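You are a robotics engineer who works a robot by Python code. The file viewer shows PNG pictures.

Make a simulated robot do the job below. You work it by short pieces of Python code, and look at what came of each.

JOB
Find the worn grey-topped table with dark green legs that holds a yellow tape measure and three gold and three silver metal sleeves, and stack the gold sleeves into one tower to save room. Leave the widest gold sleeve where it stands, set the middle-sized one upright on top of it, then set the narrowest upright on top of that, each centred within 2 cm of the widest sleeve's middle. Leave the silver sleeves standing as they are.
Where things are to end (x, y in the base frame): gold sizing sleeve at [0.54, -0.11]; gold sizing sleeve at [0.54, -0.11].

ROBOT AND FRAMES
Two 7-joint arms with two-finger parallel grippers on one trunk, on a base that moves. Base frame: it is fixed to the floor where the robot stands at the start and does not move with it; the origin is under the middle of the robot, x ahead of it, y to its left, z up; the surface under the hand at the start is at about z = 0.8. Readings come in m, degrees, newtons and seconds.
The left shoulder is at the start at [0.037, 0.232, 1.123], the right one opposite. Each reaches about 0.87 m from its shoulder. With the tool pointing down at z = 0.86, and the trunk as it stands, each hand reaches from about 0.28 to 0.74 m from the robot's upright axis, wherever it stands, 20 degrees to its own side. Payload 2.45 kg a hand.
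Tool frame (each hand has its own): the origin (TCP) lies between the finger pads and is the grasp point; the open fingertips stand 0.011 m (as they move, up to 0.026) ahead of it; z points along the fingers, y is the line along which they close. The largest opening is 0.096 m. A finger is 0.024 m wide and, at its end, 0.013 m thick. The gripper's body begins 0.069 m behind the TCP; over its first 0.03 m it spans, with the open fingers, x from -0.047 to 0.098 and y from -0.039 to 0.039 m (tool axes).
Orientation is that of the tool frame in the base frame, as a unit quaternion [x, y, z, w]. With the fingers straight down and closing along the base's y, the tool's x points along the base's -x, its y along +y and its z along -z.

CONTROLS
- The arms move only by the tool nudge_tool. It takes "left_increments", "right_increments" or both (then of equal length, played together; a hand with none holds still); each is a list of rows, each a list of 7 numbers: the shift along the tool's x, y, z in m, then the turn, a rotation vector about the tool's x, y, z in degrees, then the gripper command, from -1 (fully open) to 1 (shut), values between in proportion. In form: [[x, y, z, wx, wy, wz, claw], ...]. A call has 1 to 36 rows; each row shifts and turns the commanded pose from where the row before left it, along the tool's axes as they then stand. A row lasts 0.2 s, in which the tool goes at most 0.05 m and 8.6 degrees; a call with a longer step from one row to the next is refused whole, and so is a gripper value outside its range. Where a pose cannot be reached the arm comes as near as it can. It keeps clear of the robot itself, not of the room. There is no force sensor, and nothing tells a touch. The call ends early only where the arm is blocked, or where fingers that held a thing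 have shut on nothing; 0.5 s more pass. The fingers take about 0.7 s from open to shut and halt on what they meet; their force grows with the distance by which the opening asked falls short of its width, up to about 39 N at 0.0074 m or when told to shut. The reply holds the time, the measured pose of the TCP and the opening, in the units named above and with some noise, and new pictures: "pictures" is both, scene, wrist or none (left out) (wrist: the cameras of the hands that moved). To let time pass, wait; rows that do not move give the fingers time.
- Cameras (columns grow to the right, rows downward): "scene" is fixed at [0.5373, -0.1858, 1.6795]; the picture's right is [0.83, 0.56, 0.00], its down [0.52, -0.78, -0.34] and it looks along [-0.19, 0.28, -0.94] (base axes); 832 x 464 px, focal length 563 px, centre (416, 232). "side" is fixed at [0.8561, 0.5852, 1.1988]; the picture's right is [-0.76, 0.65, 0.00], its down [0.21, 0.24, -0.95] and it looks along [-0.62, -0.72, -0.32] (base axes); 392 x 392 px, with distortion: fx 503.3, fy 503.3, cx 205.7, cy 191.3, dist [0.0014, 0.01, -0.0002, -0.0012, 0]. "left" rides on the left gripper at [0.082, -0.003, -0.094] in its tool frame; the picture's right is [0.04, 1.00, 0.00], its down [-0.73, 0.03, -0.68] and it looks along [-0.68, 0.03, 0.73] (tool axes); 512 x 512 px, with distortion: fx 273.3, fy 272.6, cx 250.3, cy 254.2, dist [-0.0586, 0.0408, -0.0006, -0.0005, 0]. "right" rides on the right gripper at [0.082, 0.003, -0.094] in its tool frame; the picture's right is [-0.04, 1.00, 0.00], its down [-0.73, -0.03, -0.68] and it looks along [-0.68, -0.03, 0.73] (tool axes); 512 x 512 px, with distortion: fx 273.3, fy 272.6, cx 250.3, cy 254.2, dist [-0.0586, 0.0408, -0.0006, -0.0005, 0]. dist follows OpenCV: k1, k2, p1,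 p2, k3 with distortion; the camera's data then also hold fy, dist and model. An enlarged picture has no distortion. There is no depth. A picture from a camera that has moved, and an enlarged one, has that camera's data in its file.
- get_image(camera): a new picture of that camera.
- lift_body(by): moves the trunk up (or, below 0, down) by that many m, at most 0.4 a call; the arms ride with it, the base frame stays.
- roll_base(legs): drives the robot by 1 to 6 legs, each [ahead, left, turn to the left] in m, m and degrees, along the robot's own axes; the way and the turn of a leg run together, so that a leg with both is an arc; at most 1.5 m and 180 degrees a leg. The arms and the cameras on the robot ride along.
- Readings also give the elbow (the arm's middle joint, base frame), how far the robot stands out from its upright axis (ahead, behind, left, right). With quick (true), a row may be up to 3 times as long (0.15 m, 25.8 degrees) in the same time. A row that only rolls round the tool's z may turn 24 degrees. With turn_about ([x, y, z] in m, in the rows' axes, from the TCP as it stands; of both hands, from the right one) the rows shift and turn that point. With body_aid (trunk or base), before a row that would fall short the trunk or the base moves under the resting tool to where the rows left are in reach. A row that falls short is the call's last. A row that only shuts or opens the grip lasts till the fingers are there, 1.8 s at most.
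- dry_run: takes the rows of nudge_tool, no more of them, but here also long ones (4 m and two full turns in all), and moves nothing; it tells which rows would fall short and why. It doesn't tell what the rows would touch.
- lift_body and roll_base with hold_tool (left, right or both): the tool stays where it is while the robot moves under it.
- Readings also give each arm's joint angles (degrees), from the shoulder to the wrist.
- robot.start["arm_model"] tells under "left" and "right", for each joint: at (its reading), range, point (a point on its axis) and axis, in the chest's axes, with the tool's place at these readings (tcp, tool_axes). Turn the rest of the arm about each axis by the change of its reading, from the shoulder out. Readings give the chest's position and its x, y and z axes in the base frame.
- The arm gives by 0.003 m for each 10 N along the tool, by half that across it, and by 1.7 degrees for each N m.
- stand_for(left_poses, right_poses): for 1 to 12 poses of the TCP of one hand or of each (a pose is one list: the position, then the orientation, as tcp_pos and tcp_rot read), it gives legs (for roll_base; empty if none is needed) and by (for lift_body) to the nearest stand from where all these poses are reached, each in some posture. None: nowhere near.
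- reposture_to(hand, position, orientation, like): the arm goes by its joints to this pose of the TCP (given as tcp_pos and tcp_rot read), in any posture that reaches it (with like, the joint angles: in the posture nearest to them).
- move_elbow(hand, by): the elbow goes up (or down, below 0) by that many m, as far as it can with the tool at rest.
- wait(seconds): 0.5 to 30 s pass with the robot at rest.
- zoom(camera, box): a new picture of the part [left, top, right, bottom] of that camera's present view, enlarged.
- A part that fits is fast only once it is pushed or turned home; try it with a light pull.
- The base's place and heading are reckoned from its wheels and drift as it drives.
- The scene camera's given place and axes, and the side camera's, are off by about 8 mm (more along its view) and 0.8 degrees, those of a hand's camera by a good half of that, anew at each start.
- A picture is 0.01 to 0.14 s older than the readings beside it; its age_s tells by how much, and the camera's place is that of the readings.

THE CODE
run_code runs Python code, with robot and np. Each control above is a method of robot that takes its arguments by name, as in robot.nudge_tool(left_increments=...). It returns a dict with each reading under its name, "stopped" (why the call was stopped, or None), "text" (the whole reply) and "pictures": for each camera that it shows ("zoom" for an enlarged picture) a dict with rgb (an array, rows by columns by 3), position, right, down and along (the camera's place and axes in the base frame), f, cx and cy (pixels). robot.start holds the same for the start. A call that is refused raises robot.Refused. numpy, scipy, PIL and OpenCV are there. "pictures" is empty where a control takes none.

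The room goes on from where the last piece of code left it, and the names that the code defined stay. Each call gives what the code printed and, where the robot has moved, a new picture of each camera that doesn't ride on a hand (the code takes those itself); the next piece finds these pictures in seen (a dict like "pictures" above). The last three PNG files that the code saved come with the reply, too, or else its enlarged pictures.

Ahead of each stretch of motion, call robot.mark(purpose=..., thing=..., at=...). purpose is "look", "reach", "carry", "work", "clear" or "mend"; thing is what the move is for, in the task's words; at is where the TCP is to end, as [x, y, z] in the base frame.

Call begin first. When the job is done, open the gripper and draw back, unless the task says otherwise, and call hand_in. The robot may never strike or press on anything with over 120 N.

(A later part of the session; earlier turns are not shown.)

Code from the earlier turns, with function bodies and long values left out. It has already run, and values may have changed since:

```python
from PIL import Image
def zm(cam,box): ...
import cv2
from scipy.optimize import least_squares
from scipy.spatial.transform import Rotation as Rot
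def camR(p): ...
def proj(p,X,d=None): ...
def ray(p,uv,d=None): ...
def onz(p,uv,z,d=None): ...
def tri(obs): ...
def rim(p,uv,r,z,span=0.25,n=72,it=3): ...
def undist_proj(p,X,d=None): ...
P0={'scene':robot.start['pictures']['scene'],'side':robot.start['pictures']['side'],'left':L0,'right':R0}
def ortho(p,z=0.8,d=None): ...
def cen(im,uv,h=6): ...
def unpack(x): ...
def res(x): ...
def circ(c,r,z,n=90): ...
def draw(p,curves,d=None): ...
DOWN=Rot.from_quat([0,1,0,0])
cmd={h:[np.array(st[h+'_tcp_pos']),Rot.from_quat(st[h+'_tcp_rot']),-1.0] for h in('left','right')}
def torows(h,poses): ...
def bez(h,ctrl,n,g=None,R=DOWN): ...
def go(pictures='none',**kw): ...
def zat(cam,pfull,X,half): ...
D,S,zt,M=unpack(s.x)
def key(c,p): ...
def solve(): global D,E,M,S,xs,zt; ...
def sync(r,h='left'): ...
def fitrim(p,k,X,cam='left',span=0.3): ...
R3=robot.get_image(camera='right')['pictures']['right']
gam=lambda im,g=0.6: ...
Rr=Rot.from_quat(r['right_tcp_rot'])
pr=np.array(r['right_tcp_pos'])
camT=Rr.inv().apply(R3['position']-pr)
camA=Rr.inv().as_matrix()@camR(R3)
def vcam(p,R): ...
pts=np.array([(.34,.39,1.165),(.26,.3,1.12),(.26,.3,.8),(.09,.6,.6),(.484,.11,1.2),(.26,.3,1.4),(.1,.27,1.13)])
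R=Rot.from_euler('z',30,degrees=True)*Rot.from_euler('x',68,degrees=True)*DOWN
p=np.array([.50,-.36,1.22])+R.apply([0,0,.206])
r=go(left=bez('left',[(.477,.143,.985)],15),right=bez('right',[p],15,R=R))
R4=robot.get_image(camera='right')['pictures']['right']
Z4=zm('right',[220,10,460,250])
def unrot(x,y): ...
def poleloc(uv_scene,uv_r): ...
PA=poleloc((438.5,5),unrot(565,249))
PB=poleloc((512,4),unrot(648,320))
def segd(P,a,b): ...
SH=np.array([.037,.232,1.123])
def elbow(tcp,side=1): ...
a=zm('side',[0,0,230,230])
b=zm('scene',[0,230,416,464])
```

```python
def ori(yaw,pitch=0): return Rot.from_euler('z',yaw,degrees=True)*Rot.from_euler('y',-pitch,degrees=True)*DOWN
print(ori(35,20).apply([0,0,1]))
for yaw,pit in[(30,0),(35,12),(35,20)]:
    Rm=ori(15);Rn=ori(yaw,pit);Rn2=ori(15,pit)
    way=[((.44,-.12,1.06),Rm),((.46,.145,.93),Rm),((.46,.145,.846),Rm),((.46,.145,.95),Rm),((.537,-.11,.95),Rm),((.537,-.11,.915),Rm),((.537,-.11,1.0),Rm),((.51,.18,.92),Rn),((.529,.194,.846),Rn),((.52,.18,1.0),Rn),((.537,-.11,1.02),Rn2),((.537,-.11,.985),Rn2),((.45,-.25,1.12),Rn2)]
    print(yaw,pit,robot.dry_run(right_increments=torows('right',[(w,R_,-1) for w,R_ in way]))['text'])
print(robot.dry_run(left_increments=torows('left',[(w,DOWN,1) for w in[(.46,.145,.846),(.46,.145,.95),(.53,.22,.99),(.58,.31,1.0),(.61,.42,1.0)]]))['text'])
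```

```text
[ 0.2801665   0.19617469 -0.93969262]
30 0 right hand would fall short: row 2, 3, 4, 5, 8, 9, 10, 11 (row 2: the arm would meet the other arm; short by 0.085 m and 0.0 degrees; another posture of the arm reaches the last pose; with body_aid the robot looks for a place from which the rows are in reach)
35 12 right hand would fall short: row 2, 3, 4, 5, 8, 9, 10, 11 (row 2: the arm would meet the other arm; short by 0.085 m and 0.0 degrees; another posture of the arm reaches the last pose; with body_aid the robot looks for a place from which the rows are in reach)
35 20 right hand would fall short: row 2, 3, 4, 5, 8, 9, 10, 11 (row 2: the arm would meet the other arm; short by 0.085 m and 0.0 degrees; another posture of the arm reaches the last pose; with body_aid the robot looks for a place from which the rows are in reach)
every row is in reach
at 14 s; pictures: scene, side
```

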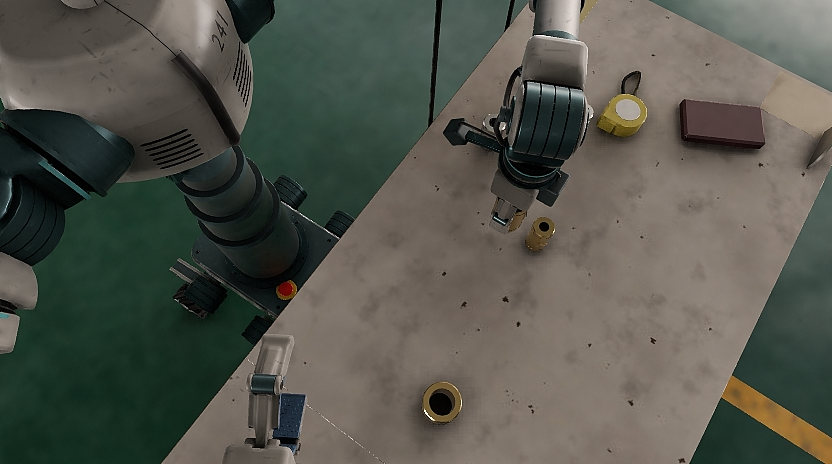

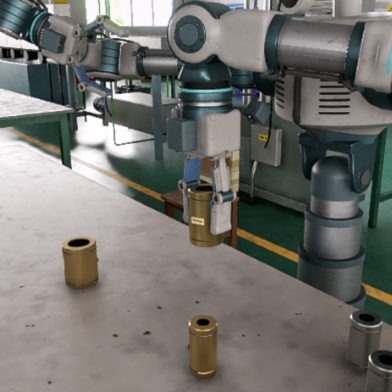

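```python
for yaw,pit in[(30,0),(35,12),(35,20)]:
    Rm=ori(15);Rn=ori(yaw,pit);Rn2=ori(15,pit)
    way=[((.44,-.12,1.06),Rm),((.46,.145,.93),Rm),((.46,.145,.846),Rm),((.46,.145,.95),Rm),((.537,-.11,.95),Rm),((.537,-.11,.915),Rm),((.537,-.11,1.0),Rm),((.51,.18,.92),Rn),((.529,.194,.846),Rn),((.52,.18,1.0),Rn),((.537,-.11,1.02),Rn2),((.537,-.11,.985),Rn2),((.45,-.25,1.12),Rn2)]
    print(yaw,pit,robot.dry_run(left_increments=torows('left',[((.61,.42,1.0),DOWN,-1)]*len(way)),right_increments=torows('right',[(w,R_,-1) for w,R_ in way]))['text'])
Z5=zm('left',[120,160,380,420]);print(fitrim(Z5,'m',np.array(r['left_tcp_pos'])+[0,0,.0264])[0]-r['left_tcp_pos'])
```

```text
30 0 right hand would fall short: row 9 (row 9: joint 2 at its end (1 is at the shoulder); short by 0.017 m and 0.0 degrees; another posture of the arm reaches the last pose; with body_aid the robot looks for a place from which the rows are in reach)
35 12 every row is in reach
35 20 every row is in reach
[-0.00042151 -0.00066248  0.02624729]
at 14 s; pictures: scene, side, 084_zoom.png
```

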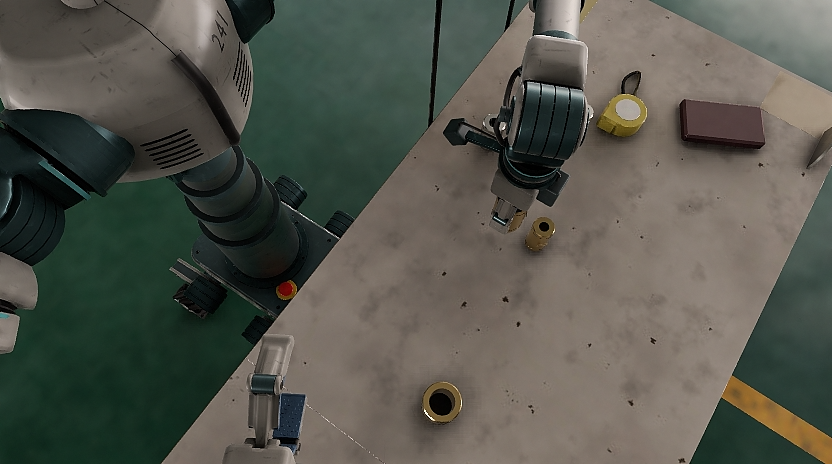

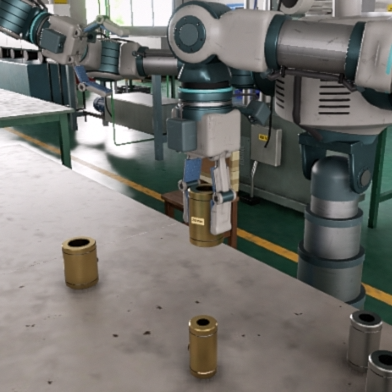

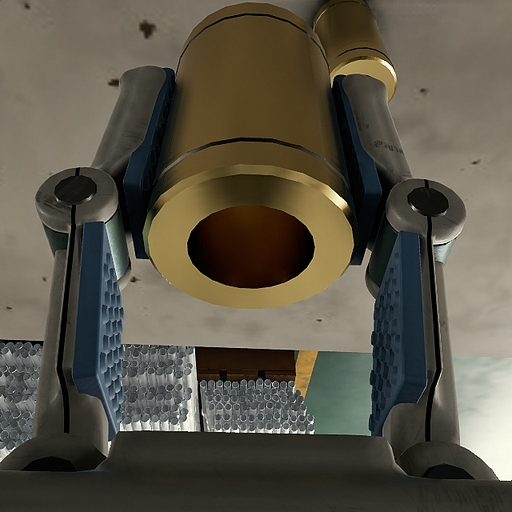

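```python
robot.mark(purpose='mend',thing='middle-sized gold sleeve: set it down for the right hand, as a post blocks the left arm',at=[.46,.145,.845])
ps=bez('left',[(.459,.146,.92),(.459,.146,.8445)],14)
r=go(left=ps,right=bez('right',[(.43,-.17,1.07)],14,R=ori(15)))
Z6=zm('left',[120,120,380,380]);print(fitrim(Z6,'m',np.array(r['left_tcp_pos'])+[0,0,.0264]))
Sd=zat('side',P0['side'],[.46,.145,.84],55)
Image.fromarray(np.hstack([Z6['rgb'],cv2.resize(Sd['rgb'],(512,512))])).save('a.png')
```

```text
time_s: 17.7
left_tcp_pos: [0.4601, 0.144, 0.8468]
left_tcp_rot: [-0.001, 1.0, 0.003, 0.0]
left_width: 0.0407
left_joint angles: [90.2, 39.5, -95.2, 109.2, -96.3, 83.7, -109.7]
left_elbow: [0.3187, 0.4305, 1.0969]
right_tcp_pos: [0.4283, -0.1751, 1.069]
right_tcp_rot: [-0.131, 0.991, -0.002, -0.001]
right_width: 0.0961
right_joint angles: [115.4, 45.1, -87.8, 112.1, -70.4, 99.9, -126.0]
right_elbow: [0.283, -0.4546, 1.2151]
left joints allow a turn about the tool's z of: [60.0, -280.0]
right joints allow a turn about the tool's z of: [320.0, -50.0]
trunk travel left (down, up): [-0.291, 0.275]
robot x, y, heading: [-0.0005, -0.0013, 0.3]
stands out: [0.509, 0.276, 0.493, 0.52]
chest position: [0.022, 0.0013, 1.1213]
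chest axes: [[0.996, 0.0009, -0.0889], [-0.0009, 1.0, 0.0002], [0.0889, -0.0001, 0.996]]
(array([0.46053159, 0.14271968, 0.87416358]), 72, np.float64(6.882860379410812e-05))
at 18 s; pictures: scene, side, a.png
```

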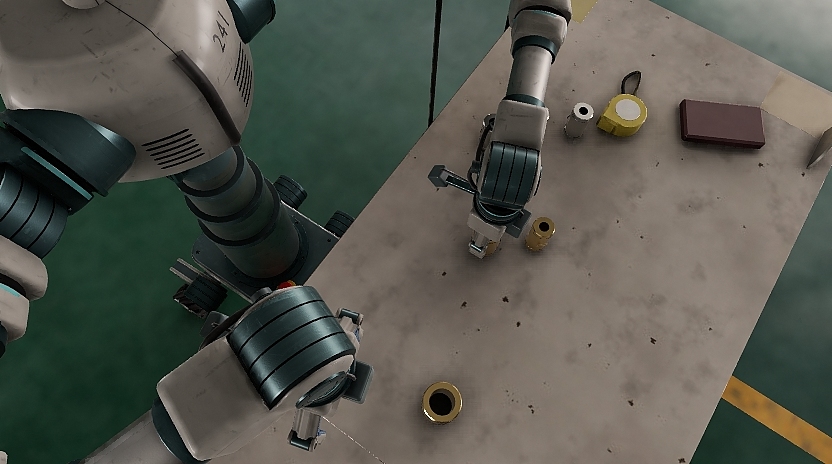

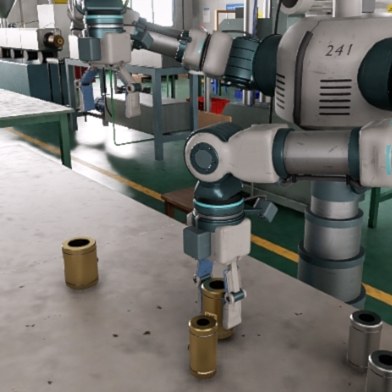

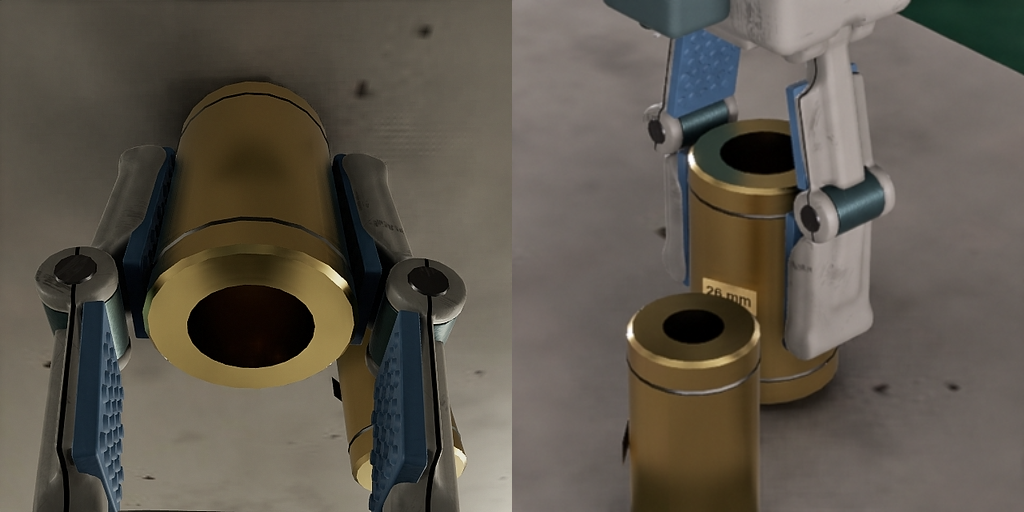

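```python
R5=robot.get_image(camera='right')['pictures']['right'];Z7=zat('right',R5,S['w'][:3],50);print('w',fitrim(Z7,'w',S['w'][:3],'right'), onz(Z7,proj(Z7,fitrim(Z7,'w',S['w'][:3],'right')[0],D['right']),S['w'][2],D['right']))
sync(r,'right')
def chain(h,*segs):
    save=list(cmd[h]);out=[]
    for f in segs:
        out+=f();cmd[h]=[np.array(out[-1][0]),out[-1][1],out[-1][2]]
    cmd[h]=save;return out
def hold(h,n): return [tuple(cmd[h])]*n
p0=cmd['left'][0]+[0,0,-.0012]
psl=chain('left',lambda:[(p0,DOWN,1.0),(p0,DOWN,-0.05),(p0,DOWN,-0.5)],lambda:bez('left',[(.459,.146,.99),(.46,.146,1.02),(.60,.27,1.0),(.61,.42,1.0)],15,g=-1))
for p_,_,_ in psl[3:]:
    e=elbow(p_);print(p_.round(3),round(segd(PA,SH,e),3),round(segd(PB,SH,e),3))
robot.mark(purpose='clear',thing='middle-sized gold sleeve',at=[.61,.42,1.0])
r=go(left=psl)
if not r['stopped']:
    robot.mark(purpose='reach',thing='middle-sized gold sleeve',at=[.46,.144,.846])
    r=go(right=bez('right',[(.46,.143,1.06),(.46,.143,.92)],14,g=-0.7,R=ori(15)))
    R6=robot.get_image(camera='right')['pictures']['right'];Z8=zm('right',[180,110,360,290])
    Image.fromarray(np.hstack([R6['rgb'],Z8['rgb']])).save('a.png')
```

```text
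w (array([ 0.53734273, -0.11011842,  0.87106039]), 72, np.float64(7.935608834686306e-05)) [[ 0.53677051 -0.11036274  0.87194038]]
[0.459 0.146 0.848] 0.076 0.146
[0.459 0.146 0.862] 0.077 0.145
[0.459 0.146 0.885] 0.078 0.143
[0.461 0.147 0.916] 0.079 0.142
[0.467 0.153 0.951] 0.08 0.14
[0.485 0.172 0.983] 0.084 0.135
[0.512 0.204 0.998] 0.089 0.127
[0.539 0.24  1.003] 0.093 0.121
[0.563 0.278 1.003] 0.096 0.117
[0.582 0.315 1.002] 0.097 0.116
[0.595 0.349 1.001] 0.097 0.115
[0.604 0.379 1.   ] 0.098 0.115
[0.608 0.401 1.   ] 0.098 0.114
[0.61  0.415 1.   ] 0.098 0.114
[0.61 0.42 1.  ] 0.098 0.113
time_s: 23.0
left_tcp_pos: [0.6111, 0.4181, 1.0014]
left_tcp_rot: [0.001, 1.0, 0.0, -0.001]
left_width: 0.0934
left_joint angles: [103.2, 45.8, -88.8, 59.0, -88.8, 99.0, -166.8]
left_elbow: [0.2948, 0.4612, 1.1598]
right_tcp_pos: [0.428, -0.1728, 1.0699]
right_tcp_rot: [-0.131, 0.991, -0.002, -0.001]
right_width: 0.0961
right_joint angles: [115.4, 45.1, -88.2, 112.1, -70.4, 99.6, -126.1]
right_elbow: [0.283, -0.4546, 1.2151]
left joints allow a turn about the tool's z of: [0.0, -340.0]
trunk travel left (down, up): [-0.291, 0.275]
robot x, y, heading: [-0.0005, -0.0013, 0.3]
stands out: [0.659, 0.276, 0.523, 0.518]
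chest position: [0.0231, 0.0022, 1.1235]
chest axes: [[0.9961, 0.0008, -0.0883], [-0.0009, 1.0, -0.0008], [0.0883, 0.0009, 0.9961]]
time_s: 26.8
left_tcp_pos: [0.6112, 0.4183, 1.0014]
left_tcp_rot: [0.001, 1.0, 0.0, -0.001]
left_width: 0.0934
left_joint angles: [103.1, 45.7, -88.9, 59.3, -88.8, 99.0, -166.4]
left_elbow: [0.2956, 0.4605, 1.162]
right_tcp_pos: [0.462, 0.1478, 0.9183]
right_tcp_rot: [-0.129, 0.992, 0.001, -0.002]
right_width: 0.0827
right_joint angles: [101.9, -6.4, -98.3, 74.6, -80.5, 83.0, -114.9]
right_elbow: [0.3731, -0.1594, 1.1608]
right joints allow a turn about the tool's z of: [300.0, -50.0]
trunk travel left (down, up): [-0.291, 0.275]
robot x, y, heading: [-0.0005, -0.0013, 0.3]
stands out: [0.659, 0.276, 0.525, 0.291]
chest position: [0.023, 0.0044, 1.1243]
chest axes: [[0.9962, 0.0006, -0.087], [-0.0009, 1.0, -0.0031], [0.087, 0.0032, 0.9962]]
at 27 s; pictures: scene, side, a.png
```

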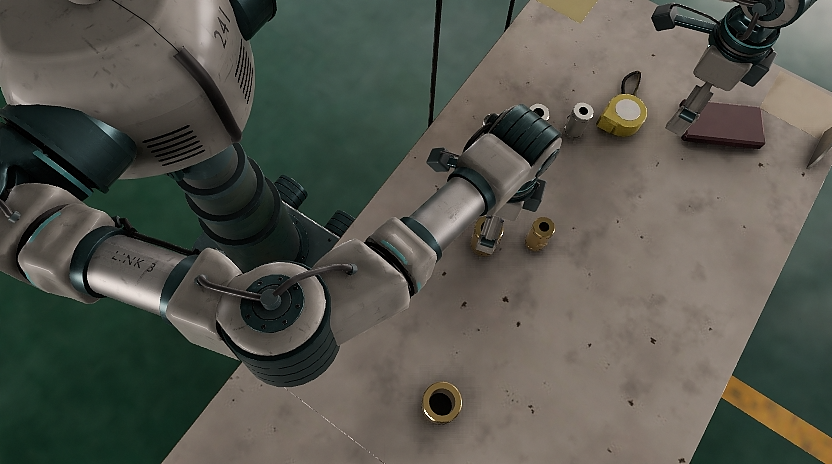

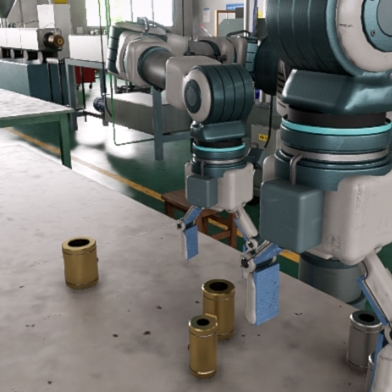

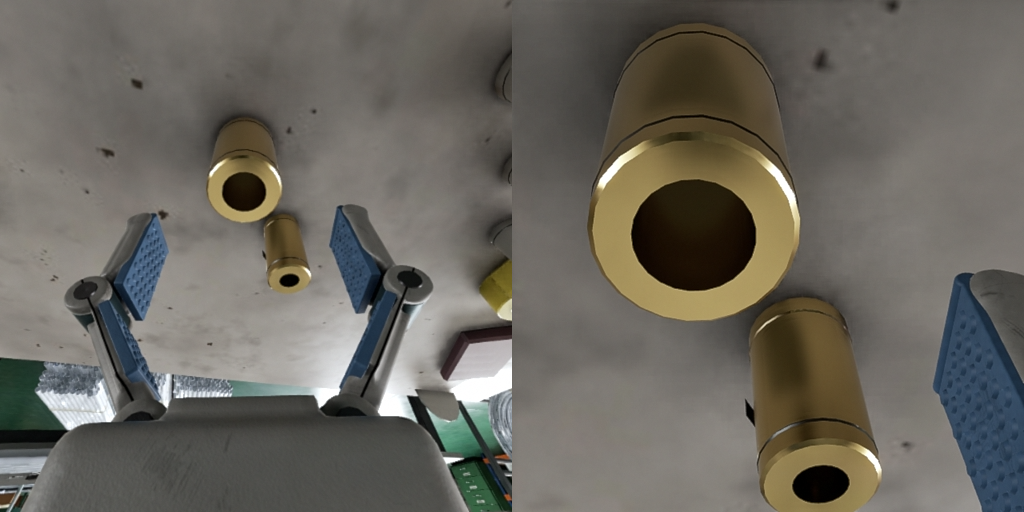

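```python
m1=fitrim(Z8,'m',onz(Z8,(181,236),.8725,D['right'])[0],'right');print(m1)
n1=fitrim(Z8,'n',onz(Z8,(309,484),.8705,D['right'])[0],'right');print(n1)
Fa2=zm('right',[85,200,213,328]);Fb2=zm('right',[290,195,418,323])
Image.fromarray(np.hstack([Fa2['rgb'],Fb2['rgb']])).save('a.png')
print(R6['position'],np.array(r['right_tcp_pos'])+Rot.from_quat(r['right_tcp_rot']).apply([.082,.003,-.094]))
```

```text
(array([0.46093168, 0.14365924, 0.87113567]), 72, np.float64(5.6852397613348744e-05))
(array([0.5327954 , 0.19513817, 0.86656831]), 72, np.float64(9.233029574675537e-05))
[0.3821 0.1282 1.0135] [0.38235755 0.12959014 1.01261056]
at 27 s; pictures: a.png
```

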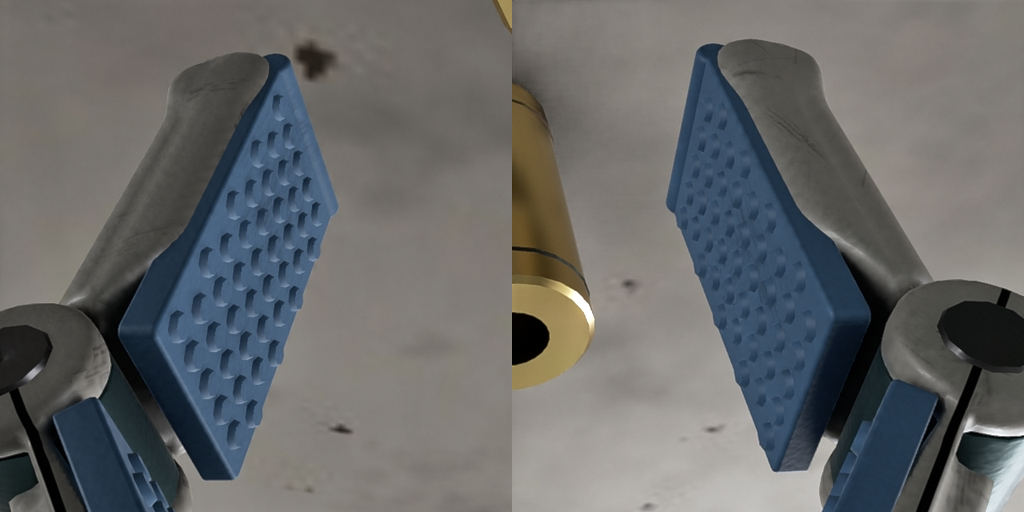

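```python
robot.mark(purpose='reach',thing='middle-sized gold sleeve',at=[.4607,.1437,.846])
ps=bez('right',[(.459,.140,.89),(.459,.140,.847)],6,R=ori(15))
ps+=[(ps[-1][0],ori(15),1.0)]
r=go(right=ps);rg=r
Z9=zm('right',[120,160,380,420]);m2=fitrim(Z9,'m',np.array(r['right_tcp_pos'])+[0,0,.026],'right');print(m2,m2[0]-Z9['position'],Z9['position'])
Sd=zat('side',P0['side'],[.46,.145,.84],55)
Image.fromarray(np.hstack([Z9['rgb'],cv2.resize(Sd['rgb'],(512,512))])).save('a.png')
```

```text
time_s: 29.4
left_tcp_pos: [0.6111, 0.4186, 1.0013]
left_tcp_rot: [0.001, 1.0, 0.0, -0.001]
left_width: 0.0934
left_joint angles: [103.1, 45.7, -88.9, 59.3, -88.8, 99.0, -166.4]
left_elbow: [0.2956, 0.4605, 1.162]
right_tcp_pos: [0.4606, 0.1429, 0.8461]
right_tcp_rot: [-0.129, 0.992, 0.002, -0.001]
right_width: 0.0436
right_joint angles: [95.6, -6.7, -103.0, 74.3, -85.5, 77.3, -114.5]
right_elbow: [0.3756, -0.1607, 1.1257]
right joints allow a turn about the tool's z of: [290.0, -50.0]
trunk travel left (down, up): [-0.291, 0.275]
robot x, y, heading: [-0.0008, 0.0061, -0.1]
stands out: [0.659, 0.276, 0.526, 0.291]
chest position: [0.0229, 0.0047, 1.1243]
chest axes: [[0.9962, 0.0007, -0.0869], [-0.001, 1.0, -0.0034], [0.0869, 0.0035, 0.9962]]
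(array([0.46045183, 0.14313661, 0.87183565]), 72, np.float64(5.6631568325944954e-05)) [ 0.08045183  0.01823661 -0.07016435] [0.38   0.1249 0.942 ]
at 29 s; pictures: scene, side, a.png
```

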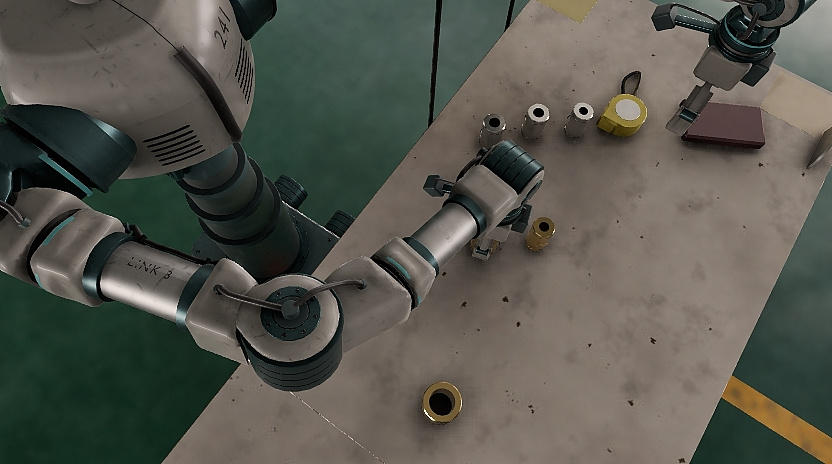

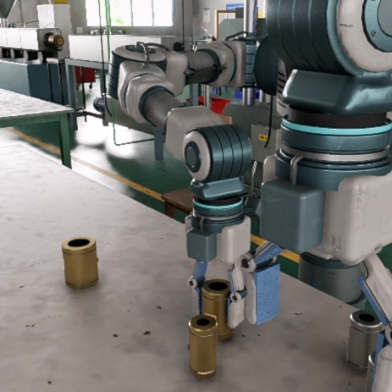

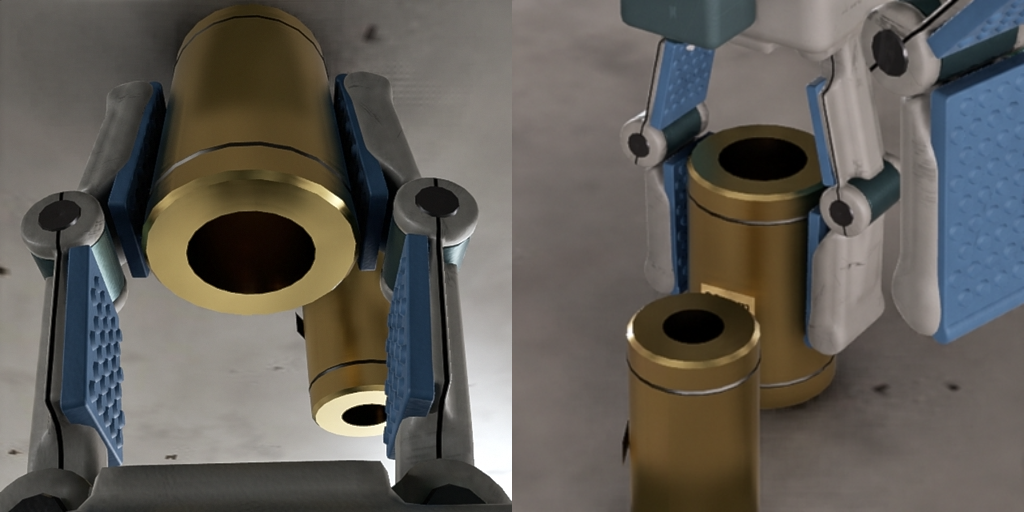

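```python
robot.mark(purpose='carry',thing='middle-sized gold sleeve',at=[.537,-.1105,.9165])
ps=hold('right',1)+bez('right',[(.459,.140,.99),(.465,.12,.98),(.5365,-.111,1.0),(.5365,-.111,.945)],15,R=ori(15))
r=go(right=ps)
Z10=zm('right',[120,160,380,420]);Z11=zm('right',[180,80,320,220])
m3=fitrim(Z10,'m',np.array(r['right_tcp_pos'])+[0,0,.026],'right');print(m3,m3[0]-Z10['position'],Z10['position'])
Sd=zm('side',[15,165,145,295]);Sc=zm('scene',[370,350,510,440])
cur=[circ(S['w'],.027,S['w'][2]-.0015),circ(S['w'],S['w'][3],S['w'][2]),circ(S['w'],.027,zt+.0015),circ(m3[0],.022,m3[0][2]-.0685)]
Image.fromarray(np.vstack([np.hstack([Z10['rgb'],draw(Z11,cur,D['right'])]),np.hstack([Z11['rgb'],cv2.resize(Sd['rgb'],(512,512))])])).save('a.png')
```

```text
time_s: 33.0
left_tcp_pos: [0.6116, 0.4183, 1.0011]
left_tcp_rot: [0.001, 1.0, 0.0, -0.001]
left_width: 0.0934
left_joint angles: [103.2, 46.0, -88.8, 59.3, -88.8, 99.0, -166.7]
left_elbow: [0.2963, 0.46, 1.1645]
right_tcp_pos: [0.5368, -0.1088, 0.9426]
right_tcp_rot: [-0.13, 0.991, -0.002, 0.0]
right_width: 0.0436
right_joint angles: [103.7, 28.9, -97.6, 90.2, -82.5, 86.7, -134.3]
right_elbow: [0.3484, -0.3701, 1.1669]
right joints allow a turn about the tool's z of: [310.0, -30.0]
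trunk travel left (down, up): [-0.291, 0.275]
robot x, y, heading: [-0.0008, 0.0061, -0.2]
stands out: [0.66, 0.276, 0.524, 0.441]
chest position: [0.0241, 0.0027, 1.1235]
chest axes: [[0.9961, 0.0007, -0.0888], [-0.0009, 1.0, -0.0012], [0.0888, 0.0013, 0.9961]]
(array([ 0.5374173 , -0.10884561,  0.96780641]), 72, np.float64(9.232054291896487e-05)) [ 0.0801173   0.01745439 -0.06989359] [ 0.4573 -0.1263  1.0377]
at 33 s; pictures: scene, side, a.png
```

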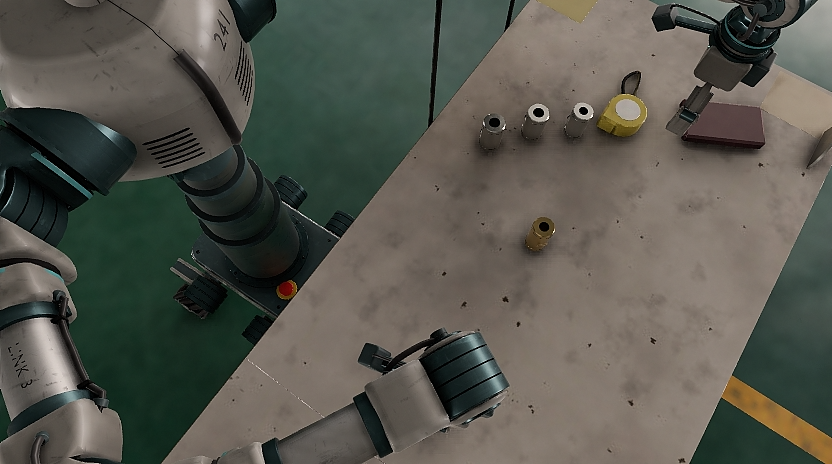

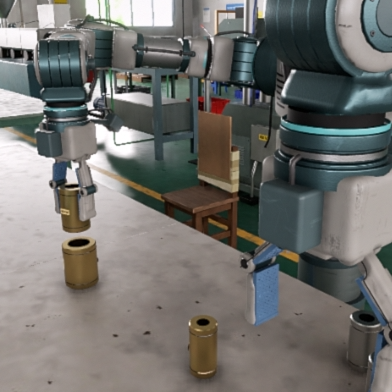

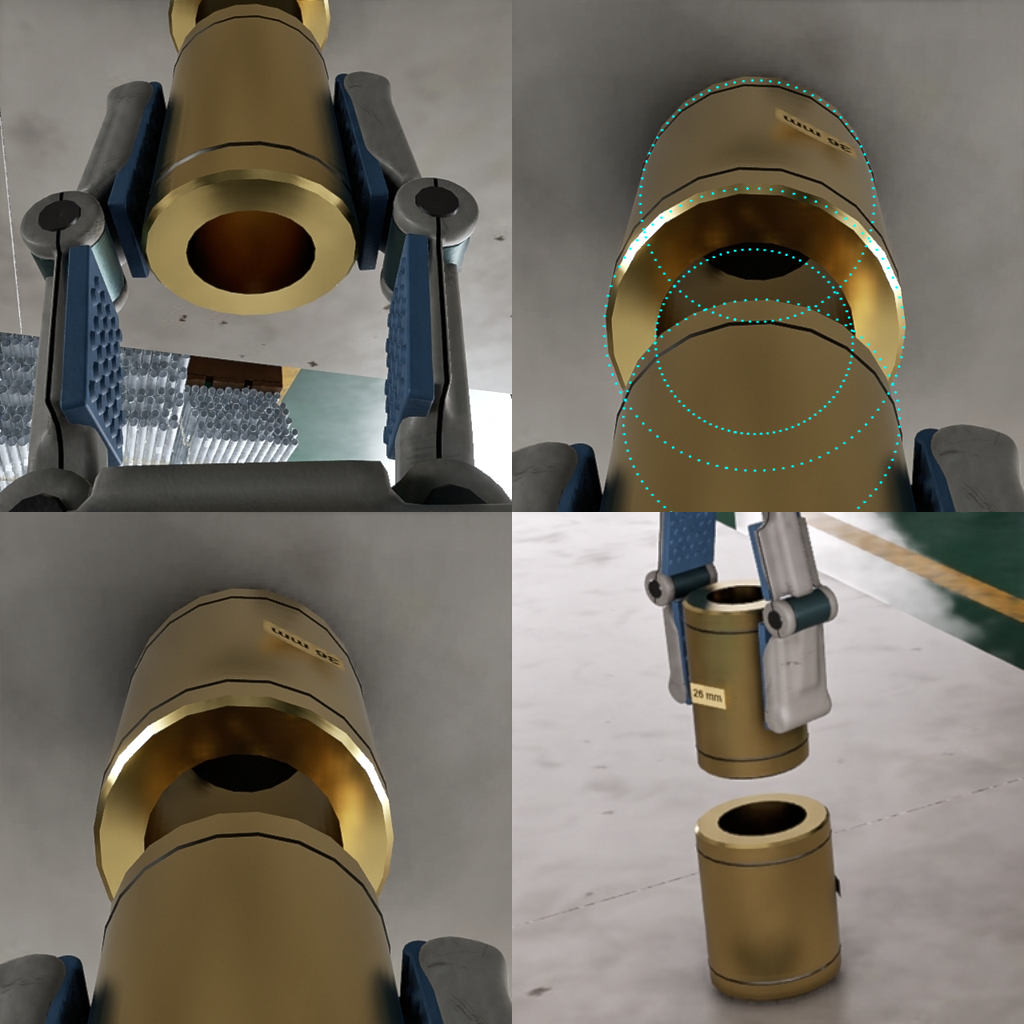

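```python
p1=cmd['right'][0]+[-.0012,-.0018,-.0283]
robot.mark(purpose='carry',thing='middle-sized gold sleeve',at=[.536,-.1106,.916])
r=go(right=bez('right',[p1+[0,0,.014],p1],5,R=ori(15)))
Z10=zm('right',[120,110,380,370])
m4=fitrim(Z10,'m',np.array(r['right_tcp_pos'])+[0,0,.026],'right');print(m4,m4[0]-Z10['position'],Z10['position'])
Sd=zm('side',[25,185,135,295])
Image.fromarray(np.hstack([Z10['rgb'],cv2.resize(Sd['rgb'],(512,512))])).save('a.png')
```

```text
time_s: 34.3
left_tcp_pos: [0.6113, 0.4182, 1.0014]
left_tcp_rot: [0.001, 1.0, 0.0, -0.001]
left_width: 0.0934
left_joint angles: [103.2, 45.9, -88.8, 59.3, -88.8, 99.0, -166.7]
left_elbow: [0.2948, 0.4573, 1.1605]
right_tcp_pos: [0.5355, -0.1096, 0.9178]
right_tcp_rot: [-0.13, 0.991, -0.001, 0.0]
right_width: 0.0436
right_joint angles: [101.3, 29.1, -98.6, 90.6, -84.6, 84.4, -134.1]
right_elbow: [0.3501, -0.3735, 1.155]
right joints allow a turn about the tool's z of: [310.0, -30.0]
trunk travel left (down, up): [-0.291, 0.275]
robot x, y, heading: [-0.0008, 0.006, -0.1]
stands out: [0.66, 0.276, 0.524, 0.443]
chest position: [0.0237, 0.0027, 1.1236]
chest axes: [[0.9961, 0.0008, -0.0884], [-0.0009, 1.0, -0.0013], [0.0884, 0.0014, 0.9961]]
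(array([ 0.53757283, -0.11010772,  0.94191208]), 72, np.float64(6.772785728265027e-05)) [ 0.08067283  0.01779228 -0.06998792] [ 0.4569 -0.1279  1.0119]
at 34 s; pictures: scene, side, a.png
```

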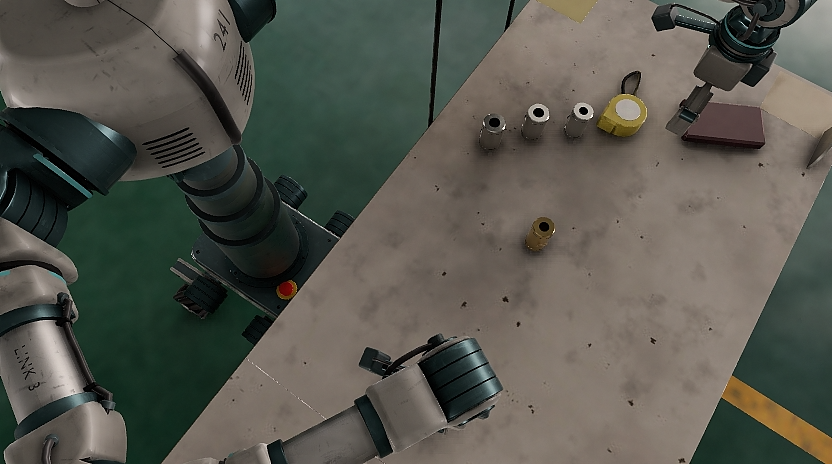

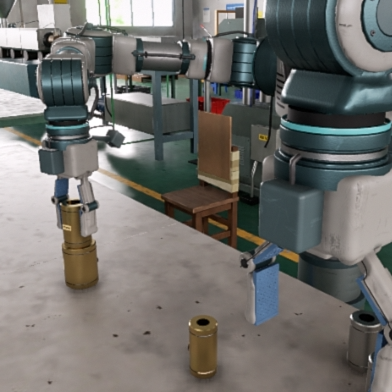

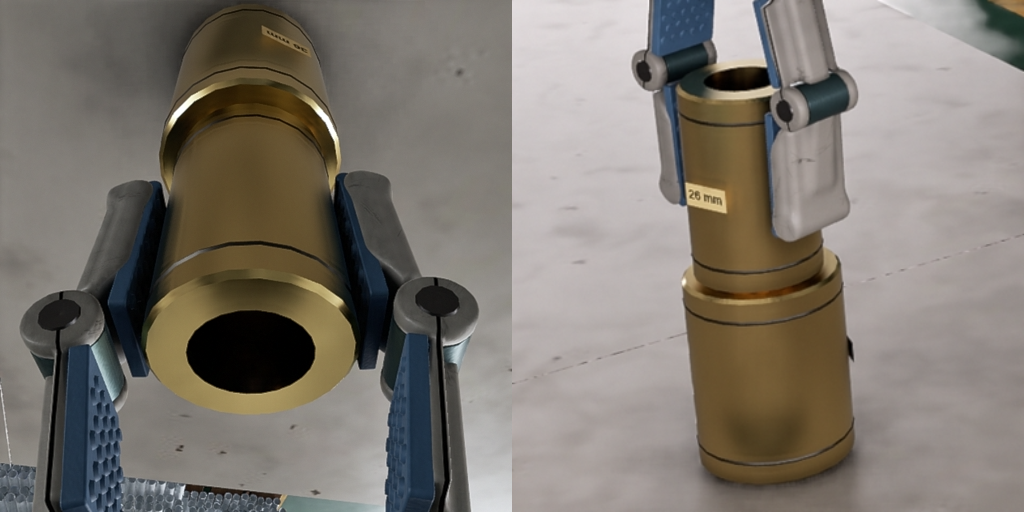

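```python
Sd=zm('side',[50,215,110,275]);Zc=zm('right',[190,120,305,235])
Image.fromarray(np.hstack([cv2.resize(Zc['rgb'],(780,780),interpolation=cv2.INTER_CUBIC),cv2.resize(Sd['rgb'],(780,780),interpolation=cv2.INTER_CUBIC)])).save('a.png')
```

```text
at 34 s; pictures: a.png
```

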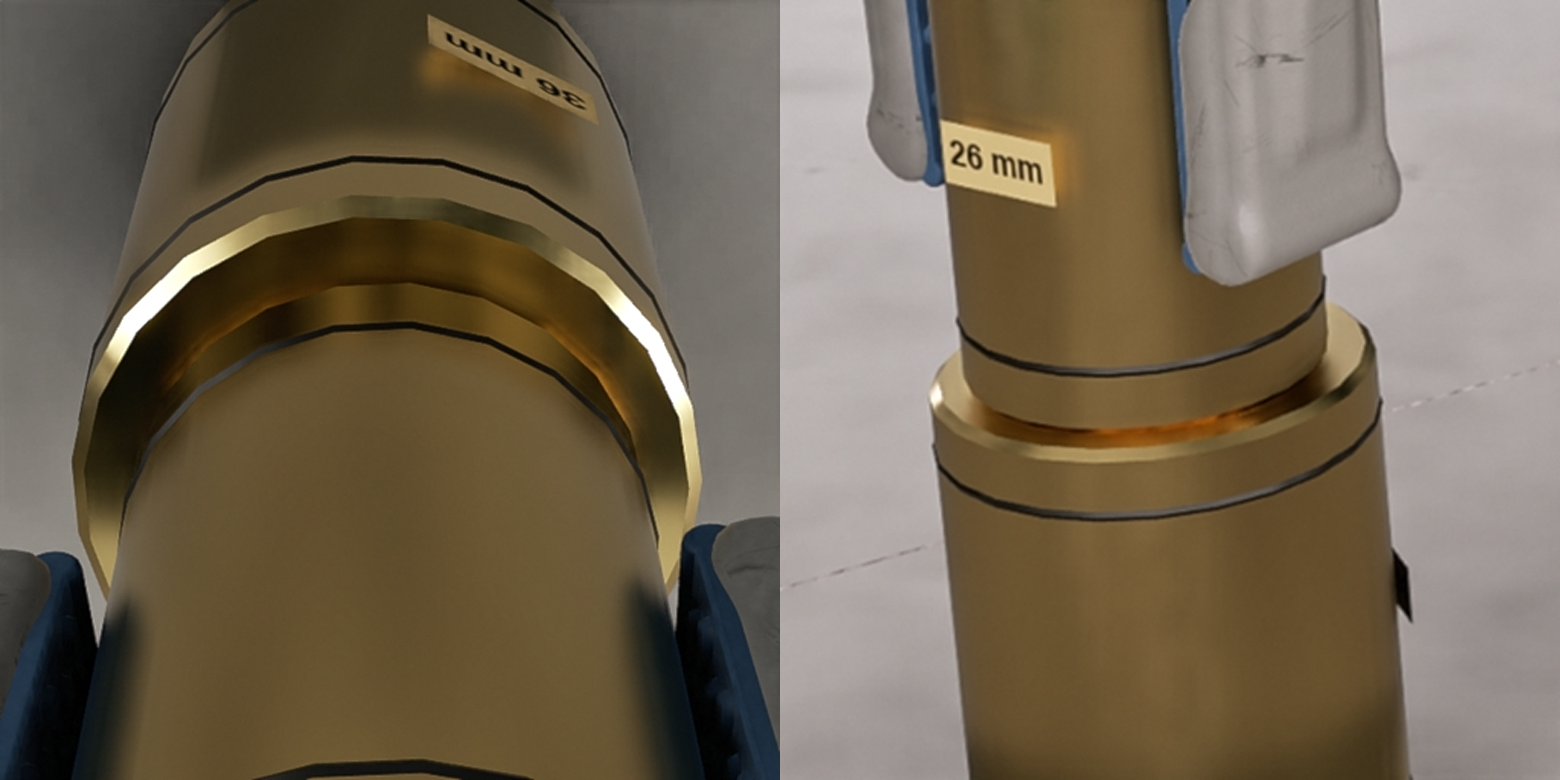

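```python
Rn=ori(35,15);gn=np.array([.530,.194,.846]);off=np.array([.0016,.003,-.001])
pre=gn-off-Rn.apply([0,0,.075])
p0=cmd['right'][0]+[0,0,-.0007]
ps=chain('right',lambda:[(p0,ori(15),0.2),(p0,ori(15),-0.15),(p0,ori(15),-0.55),(p0,ori(15),-0.55)],lambda:bez('right',[p0+[0,0,.075]],4,R=ori(15)))
ps2=chain('right',lambda:ps,lambda:bez('right',[p0+[0,0.03,.11],pre+[-.012,-.01,.11],pre],13,R=Rn))[len(ps):]
dr=robot.dry_run(right_increments=torows('right',ps+ps2))['text'];print(dr)
if 'every row' in dr:
    robot.mark(purpose='clear',thing='middle-sized gold sleeve',at=[.536,-.11,.991])
    r=go(right=ps)
    Z12=zm('right',[170,90,330,250]);m5=fitrim(Z12,'m',np.array([.537,-.110,.9415]),'right',span=.45);print(m5)
    if not r['stopped']:
        robot.mark(purpose='reach',thing='narrowest gold sleeve',at=gn.tolist())
        r=go(right=ps2)
        Z13=zm('right',[170,90,330,250]);n2=fitrim(Z13,'n',S['n'][:3],'right',span=.6);print(n2)
        Image.fromarray(np.hstack([draw(Z12,[circ(m5[0],S['m'][3],m5[0][2])],D['right']),draw(Z13,[circ(n2[0],S['n'][3],n2[0][2])],D['right'])])).save('a.png')
```

```text
every row is in reach
time_s: 37.1
left_tcp_pos: [0.6112, 0.4183, 1.0013]
left_tcp_rot: [0.001, 1.0, 0.0, -0.001]
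left_width: 0.0934
left_joint angles: [103.2, 45.9, -88.8, 59.2, -88.8, 99.1, -166.7]
left_elbow: [0.2922, 0.4592, 1.1615]
right_tcp_pos: [0.5387, -0.1111, 0.9903]
right_tcp_rot: [-0.129, 0.992, 0.0, -0.002]
right_width: 0.0746
right_joint angles: [107.8, 28.9, -96.0, 88.8, -78.7, 90.5, -135.6]
right_elbow: [0.3445, -0.3691, 1.1908]
right joints allow a turn about the tool's z of: [320.0, -30.0]
trunk travel left (down, up): [-0.291, 0.275]
robot x, y, heading: [-0.0008, 0.006, -0.1]
stands out: [0.659, 0.276, 0.524, 0.441]
chest position: [0.0233, 0.0032, 1.1222]
chest axes: [[0.9961, 0.0008, -0.0886], [-0.0009, 1.0, -0.0014], [0.0886, 0.0015, 0.9961]]
(array([ 0.53623762, -0.11046478,  0.94113015]), 72, np.float64(5.2413612841476915e-05))
time_s: 40.8
left_tcp_pos: [0.6113, 0.4183, 1.0014]
left_tcp_rot: [0.001, 1.0, 0.0, -0.001]
left_width: 0.0934
left_joint angles: [103.3, 45.8, -88.8, 59.4, -88.8, 99.1, -166.4]
left_elbow: [0.2922, 0.4592, 1.1615]
right_tcp_pos: [0.5133, 0.1809, 0.916]
right_tcp_rot: [-0.299, 0.946, 0.038, 0.121]
right_width: 0.0746
right_joint angles: [100.3, -7.5, -97.9, 71.8, -92.9, 72.9, -134.2]
right_elbow: [0.3734, -0.1547, 1.1494]
right joints allow a turn about the tool's z of: [310.0, -30.0]
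trunk travel left (down, up): [-0.291, 0.275]
robot x, y, heading: [-0.0008, 0.006, -0.1]
stands out: [0.66, 0.276, 0.526, 0.292]
chest position: [0.0243, 0.0053, 1.1231]
chest axes: [[0.9961, 0.0006, -0.0881], [-0.0009, 1.0, -0.0032], [0.0881, 0.0033, 0.9961]]
(array([0.52960354, 0.19435872, 0.8696912 ]), 72, np.float64(6.281881686902393e-05))
at 41 s; pictures: scene, side, a.png
```

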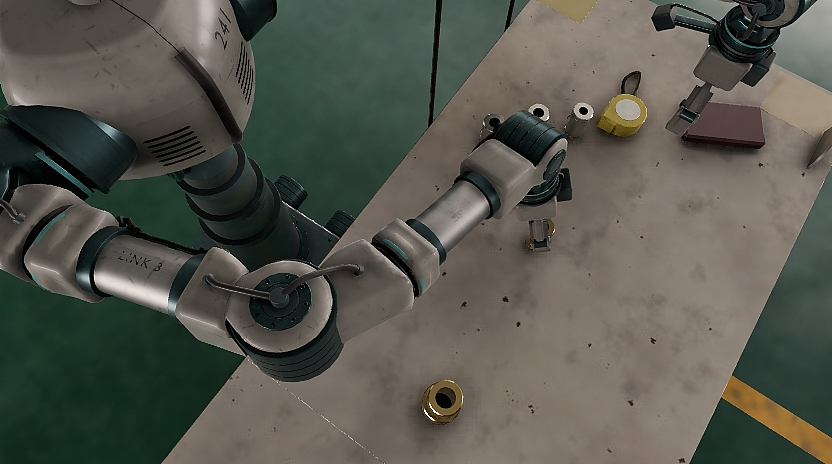

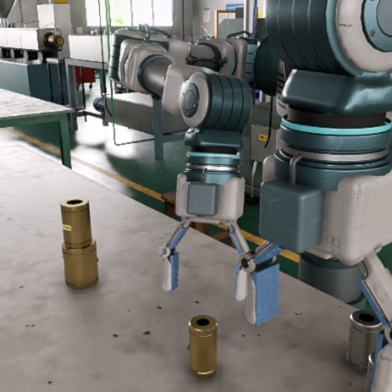

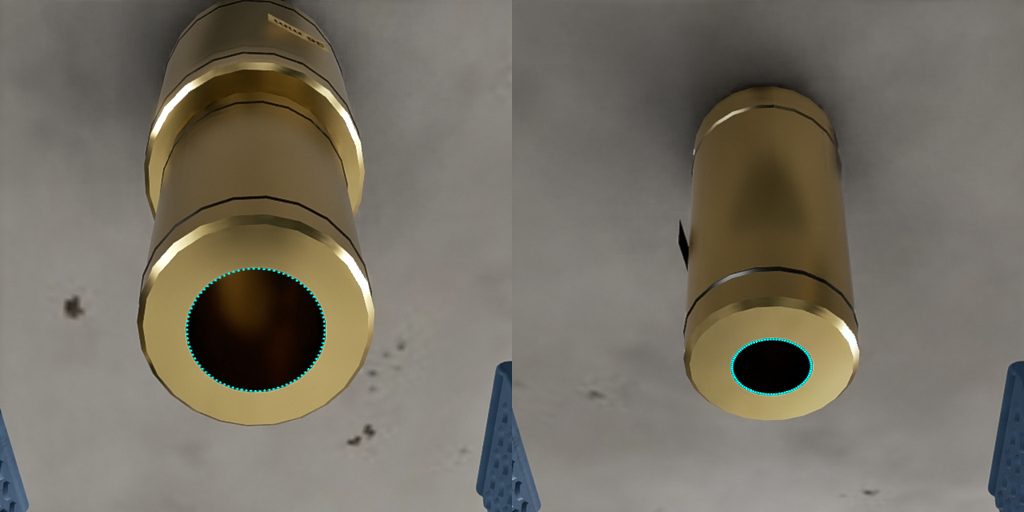

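```python
Rq=Rot.from_quat(r['right_tcp_rot']);t2=Z13['position']-Rq.apply([.082,.003,-.094]);now=(t2+r['right_tcp_pos'])/2;print(t2,now-cmd['right'][0])
gn=np.array([.5296,.1942,.846]);p1=cmd['right'][0]+gn-now
robot.mark(purpose='reach',thing='narrowest gold sleeve',at=gn.tolist())
ps=bez('right',[p1],6,R=Rn);ps+=[(p1,Rn,1.0)]
r=go(right=ps);pgn=p1.copy()
Z14=zm('right',[120,140,380,400]);n3=fitrim(Z14,'n',S['n'][:3],'right',span=.5);print(n3,n3[0]-Z14['position'],Z14['position'],p1)
Sd=zat('side',P0['side'],[.53,.194,.845],50)
Image.fromarray(np.hstack([Z14['rgb'],cv2.resize(Sd['rgb'],(512,512))])).save('a.png')
```

```text
[0.51314375 0.18131492 0.91645165] [ 0.00072279  0.0012414  -0.00321861]
time_s: 43.3
left_tcp_pos: [0.6113, 0.4184, 1.0013]
left_tcp_rot: [0.001, 1.0, 0.0, -0.001]
left_width: 0.0934
left_joint angles: [103.3, 45.8, -88.8, 59.4, -88.8, 99.1, -166.4]
left_elbow: [0.2922, 0.4592, 1.1615]
right_tcp_pos: [0.5301, 0.1943, 0.8469]
right_tcp_rot: [-0.299, 0.945, 0.038, 0.123]
right_width: 0.0337
right_joint angles: [93.4, -11.9, -101.9, 62.4, -96.1, 67.6, -138.0]
right_elbow: [0.3662, -0.1314, 1.1092]
right joints allow a turn about the tool's z of: [310.0, -30.0]
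trunk travel left (down, up): [-0.291, 0.275]
robot x, y, heading: [-0.0008, 0.006, -0.1]
stands out: [0.66, 0.276, 0.526, 0.295]
chest position: [0.0243, 0.0055, 1.1231]
chest axes: [[0.9961, 0.0006, -0.0882], [-0.0009, 1.0, -0.0034], [0.0882, 0.0034, 0.9961]]
(array([0.53391387, 0.19425873, 0.86890956]), 72, np.float64(0.00015356958835475242)) [ 0.08941387  0.05835873 -0.04939044] [0.4445 0.1359 0.9183] [0.52887721 0.1929586  0.84921861]
at 43 s; pictures: scene, side, a.png
```

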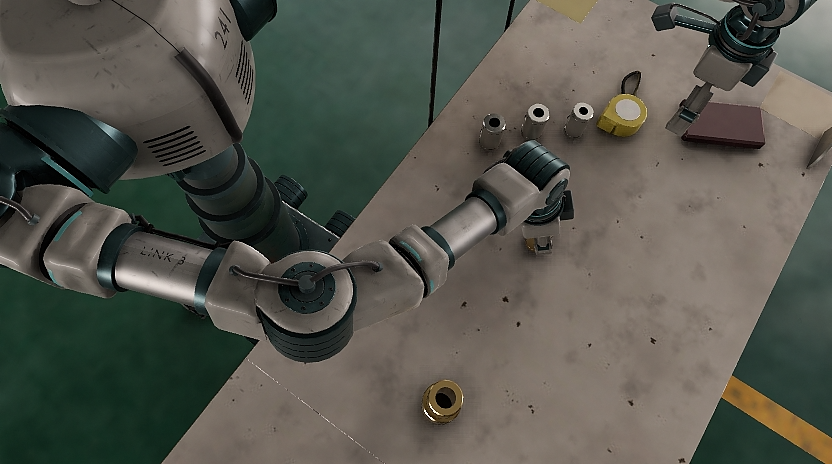

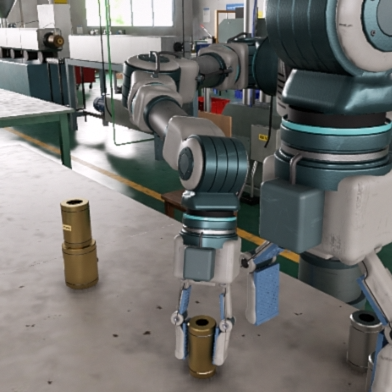

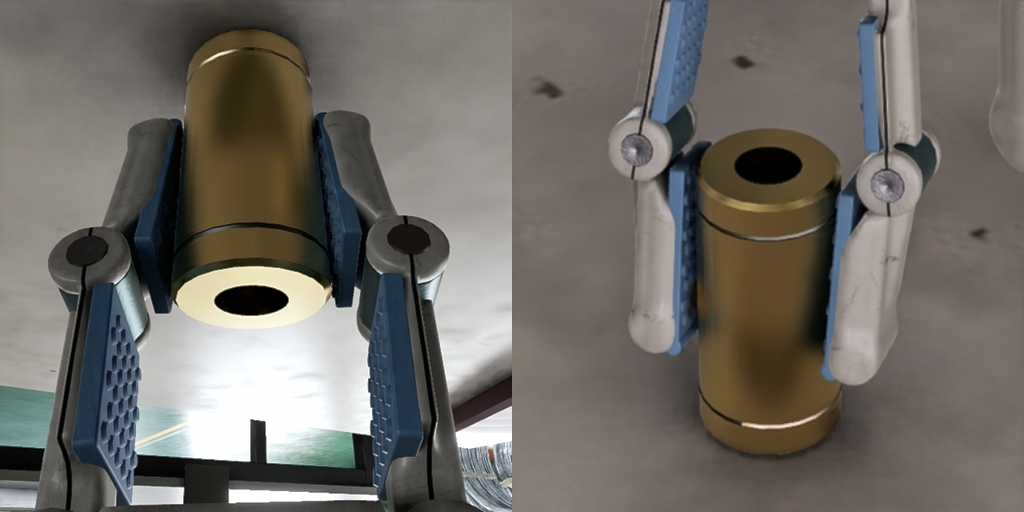

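```python
Rp=ori(15,15)
ps=bez('right',[pgn+[-.004,-.004,.19],(.525,.15,1.07),(.5355,-.112,1.08),(.5355,-.112,1.017)],18,R=Rp)
print(np.array([p[0] for p in ps]).round(3))
dr=robot.dry_run(right_increments=torows('right',ps))['text'];print(dr)
if 'every row' in dr:
    robot.mark(purpose='carry',thing='narrowest gold sleeve',at=[.5362,-.1105,.9864])
    r=go(right=ps)
    Z15=zm('right',[120,140,380,400]);Z16=zm('right',[180,70,320,210])
    n4=fitrim(Z15,'n',np.array(r['right_tcp_pos'])+[0,0,.0228],'right',span=.5);print(n4)
    Sd=zm('side',[15,125,145,255])
    T=np.array(r['right_tcp_pos'])
    cur=[circ(m5[0],.022,m5[0][2]-.0015),circ(m5[0],S['m'][3],m5[0][2]),circ(T,.017,T[2]+.0228-.0015),circ(T,.017,T[2]+.0228-.0665)]
    Image.fromarray(np.vstack([np.hstack([draw(Z15,cur,D['right']),draw(Z16,cur,D['right'])]),np.hstack([Z16['rgb'],cv2.resize(Sd['rgb'],(512,512))])])).save('a.png')
```

```text
[[ 0.529  0.193  0.853]
 [ 0.529  0.193  0.863]
 [ 0.528  0.192  0.88 ]
 [ 0.528  0.19   0.903]
 [ 0.527  0.186  0.931]
 [ 0.527  0.178  0.963]
 [ 0.527  0.162  0.995]
 [ 0.527  0.135  1.022]
 [ 0.528  0.1    1.041]
 [ 0.529  0.062  1.052]
 [ 0.53   0.023  1.057]
 [ 0.532 -0.013  1.057]
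 [ 0.533 -0.045  1.055]
 [ 0.534 -0.073  1.049]
 [ 0.535 -0.094  1.04 ]
 [ 0.535 -0.107  1.03 ]
 [ 0.535 -0.112  1.02 ]
 [ 0.536 -0.112  1.017]]
every row is in reach
time_s: 47.2
left_tcp_pos: [0.6115, 0.4182, 1.0013]
left_tcp_rot: [0.001, 1.0, 0.0, -0.001]
left_width: 0.0934
left_joint angles: [103.3, 45.9, -88.8, 59.2, -88.8, 99.1, -166.7]
left_elbow: [0.2956, 0.456, 1.1636]
right_tcp_pos: [0.5393, -0.1115, 1.0168]
right_tcp_rot: [-0.131, 0.983, 0.016, 0.13]
right_width: 0.0337
right_joint angles: [111.0, 35.1, -94.9, 101.4, -88.1, 82.2, -128.6]
right_elbow: [0.3272, -0.4016, 1.2028]
right joints allow a turn about the tool's z of: [300.0, -40.0]
trunk travel left (down, up): [-0.291, 0.275]
robot x, y, heading: [-0.0008, 0.0061, -0.2]
stands out: [0.66, 0.276, 0.524, 0.471]
chest position: [0.0235, 0.002, 1.1213]
chest axes: [[0.996, 0.0008, -0.0891], [-0.0008, 1.0, -0.001], [0.0891, 0.001, 0.996]]
(array([ 0.54060914, -0.1110086 ,  1.03790847]), 72, np.float64(0.0001328416143057493))
at 47 s; pictures: scene, side, a.png
```

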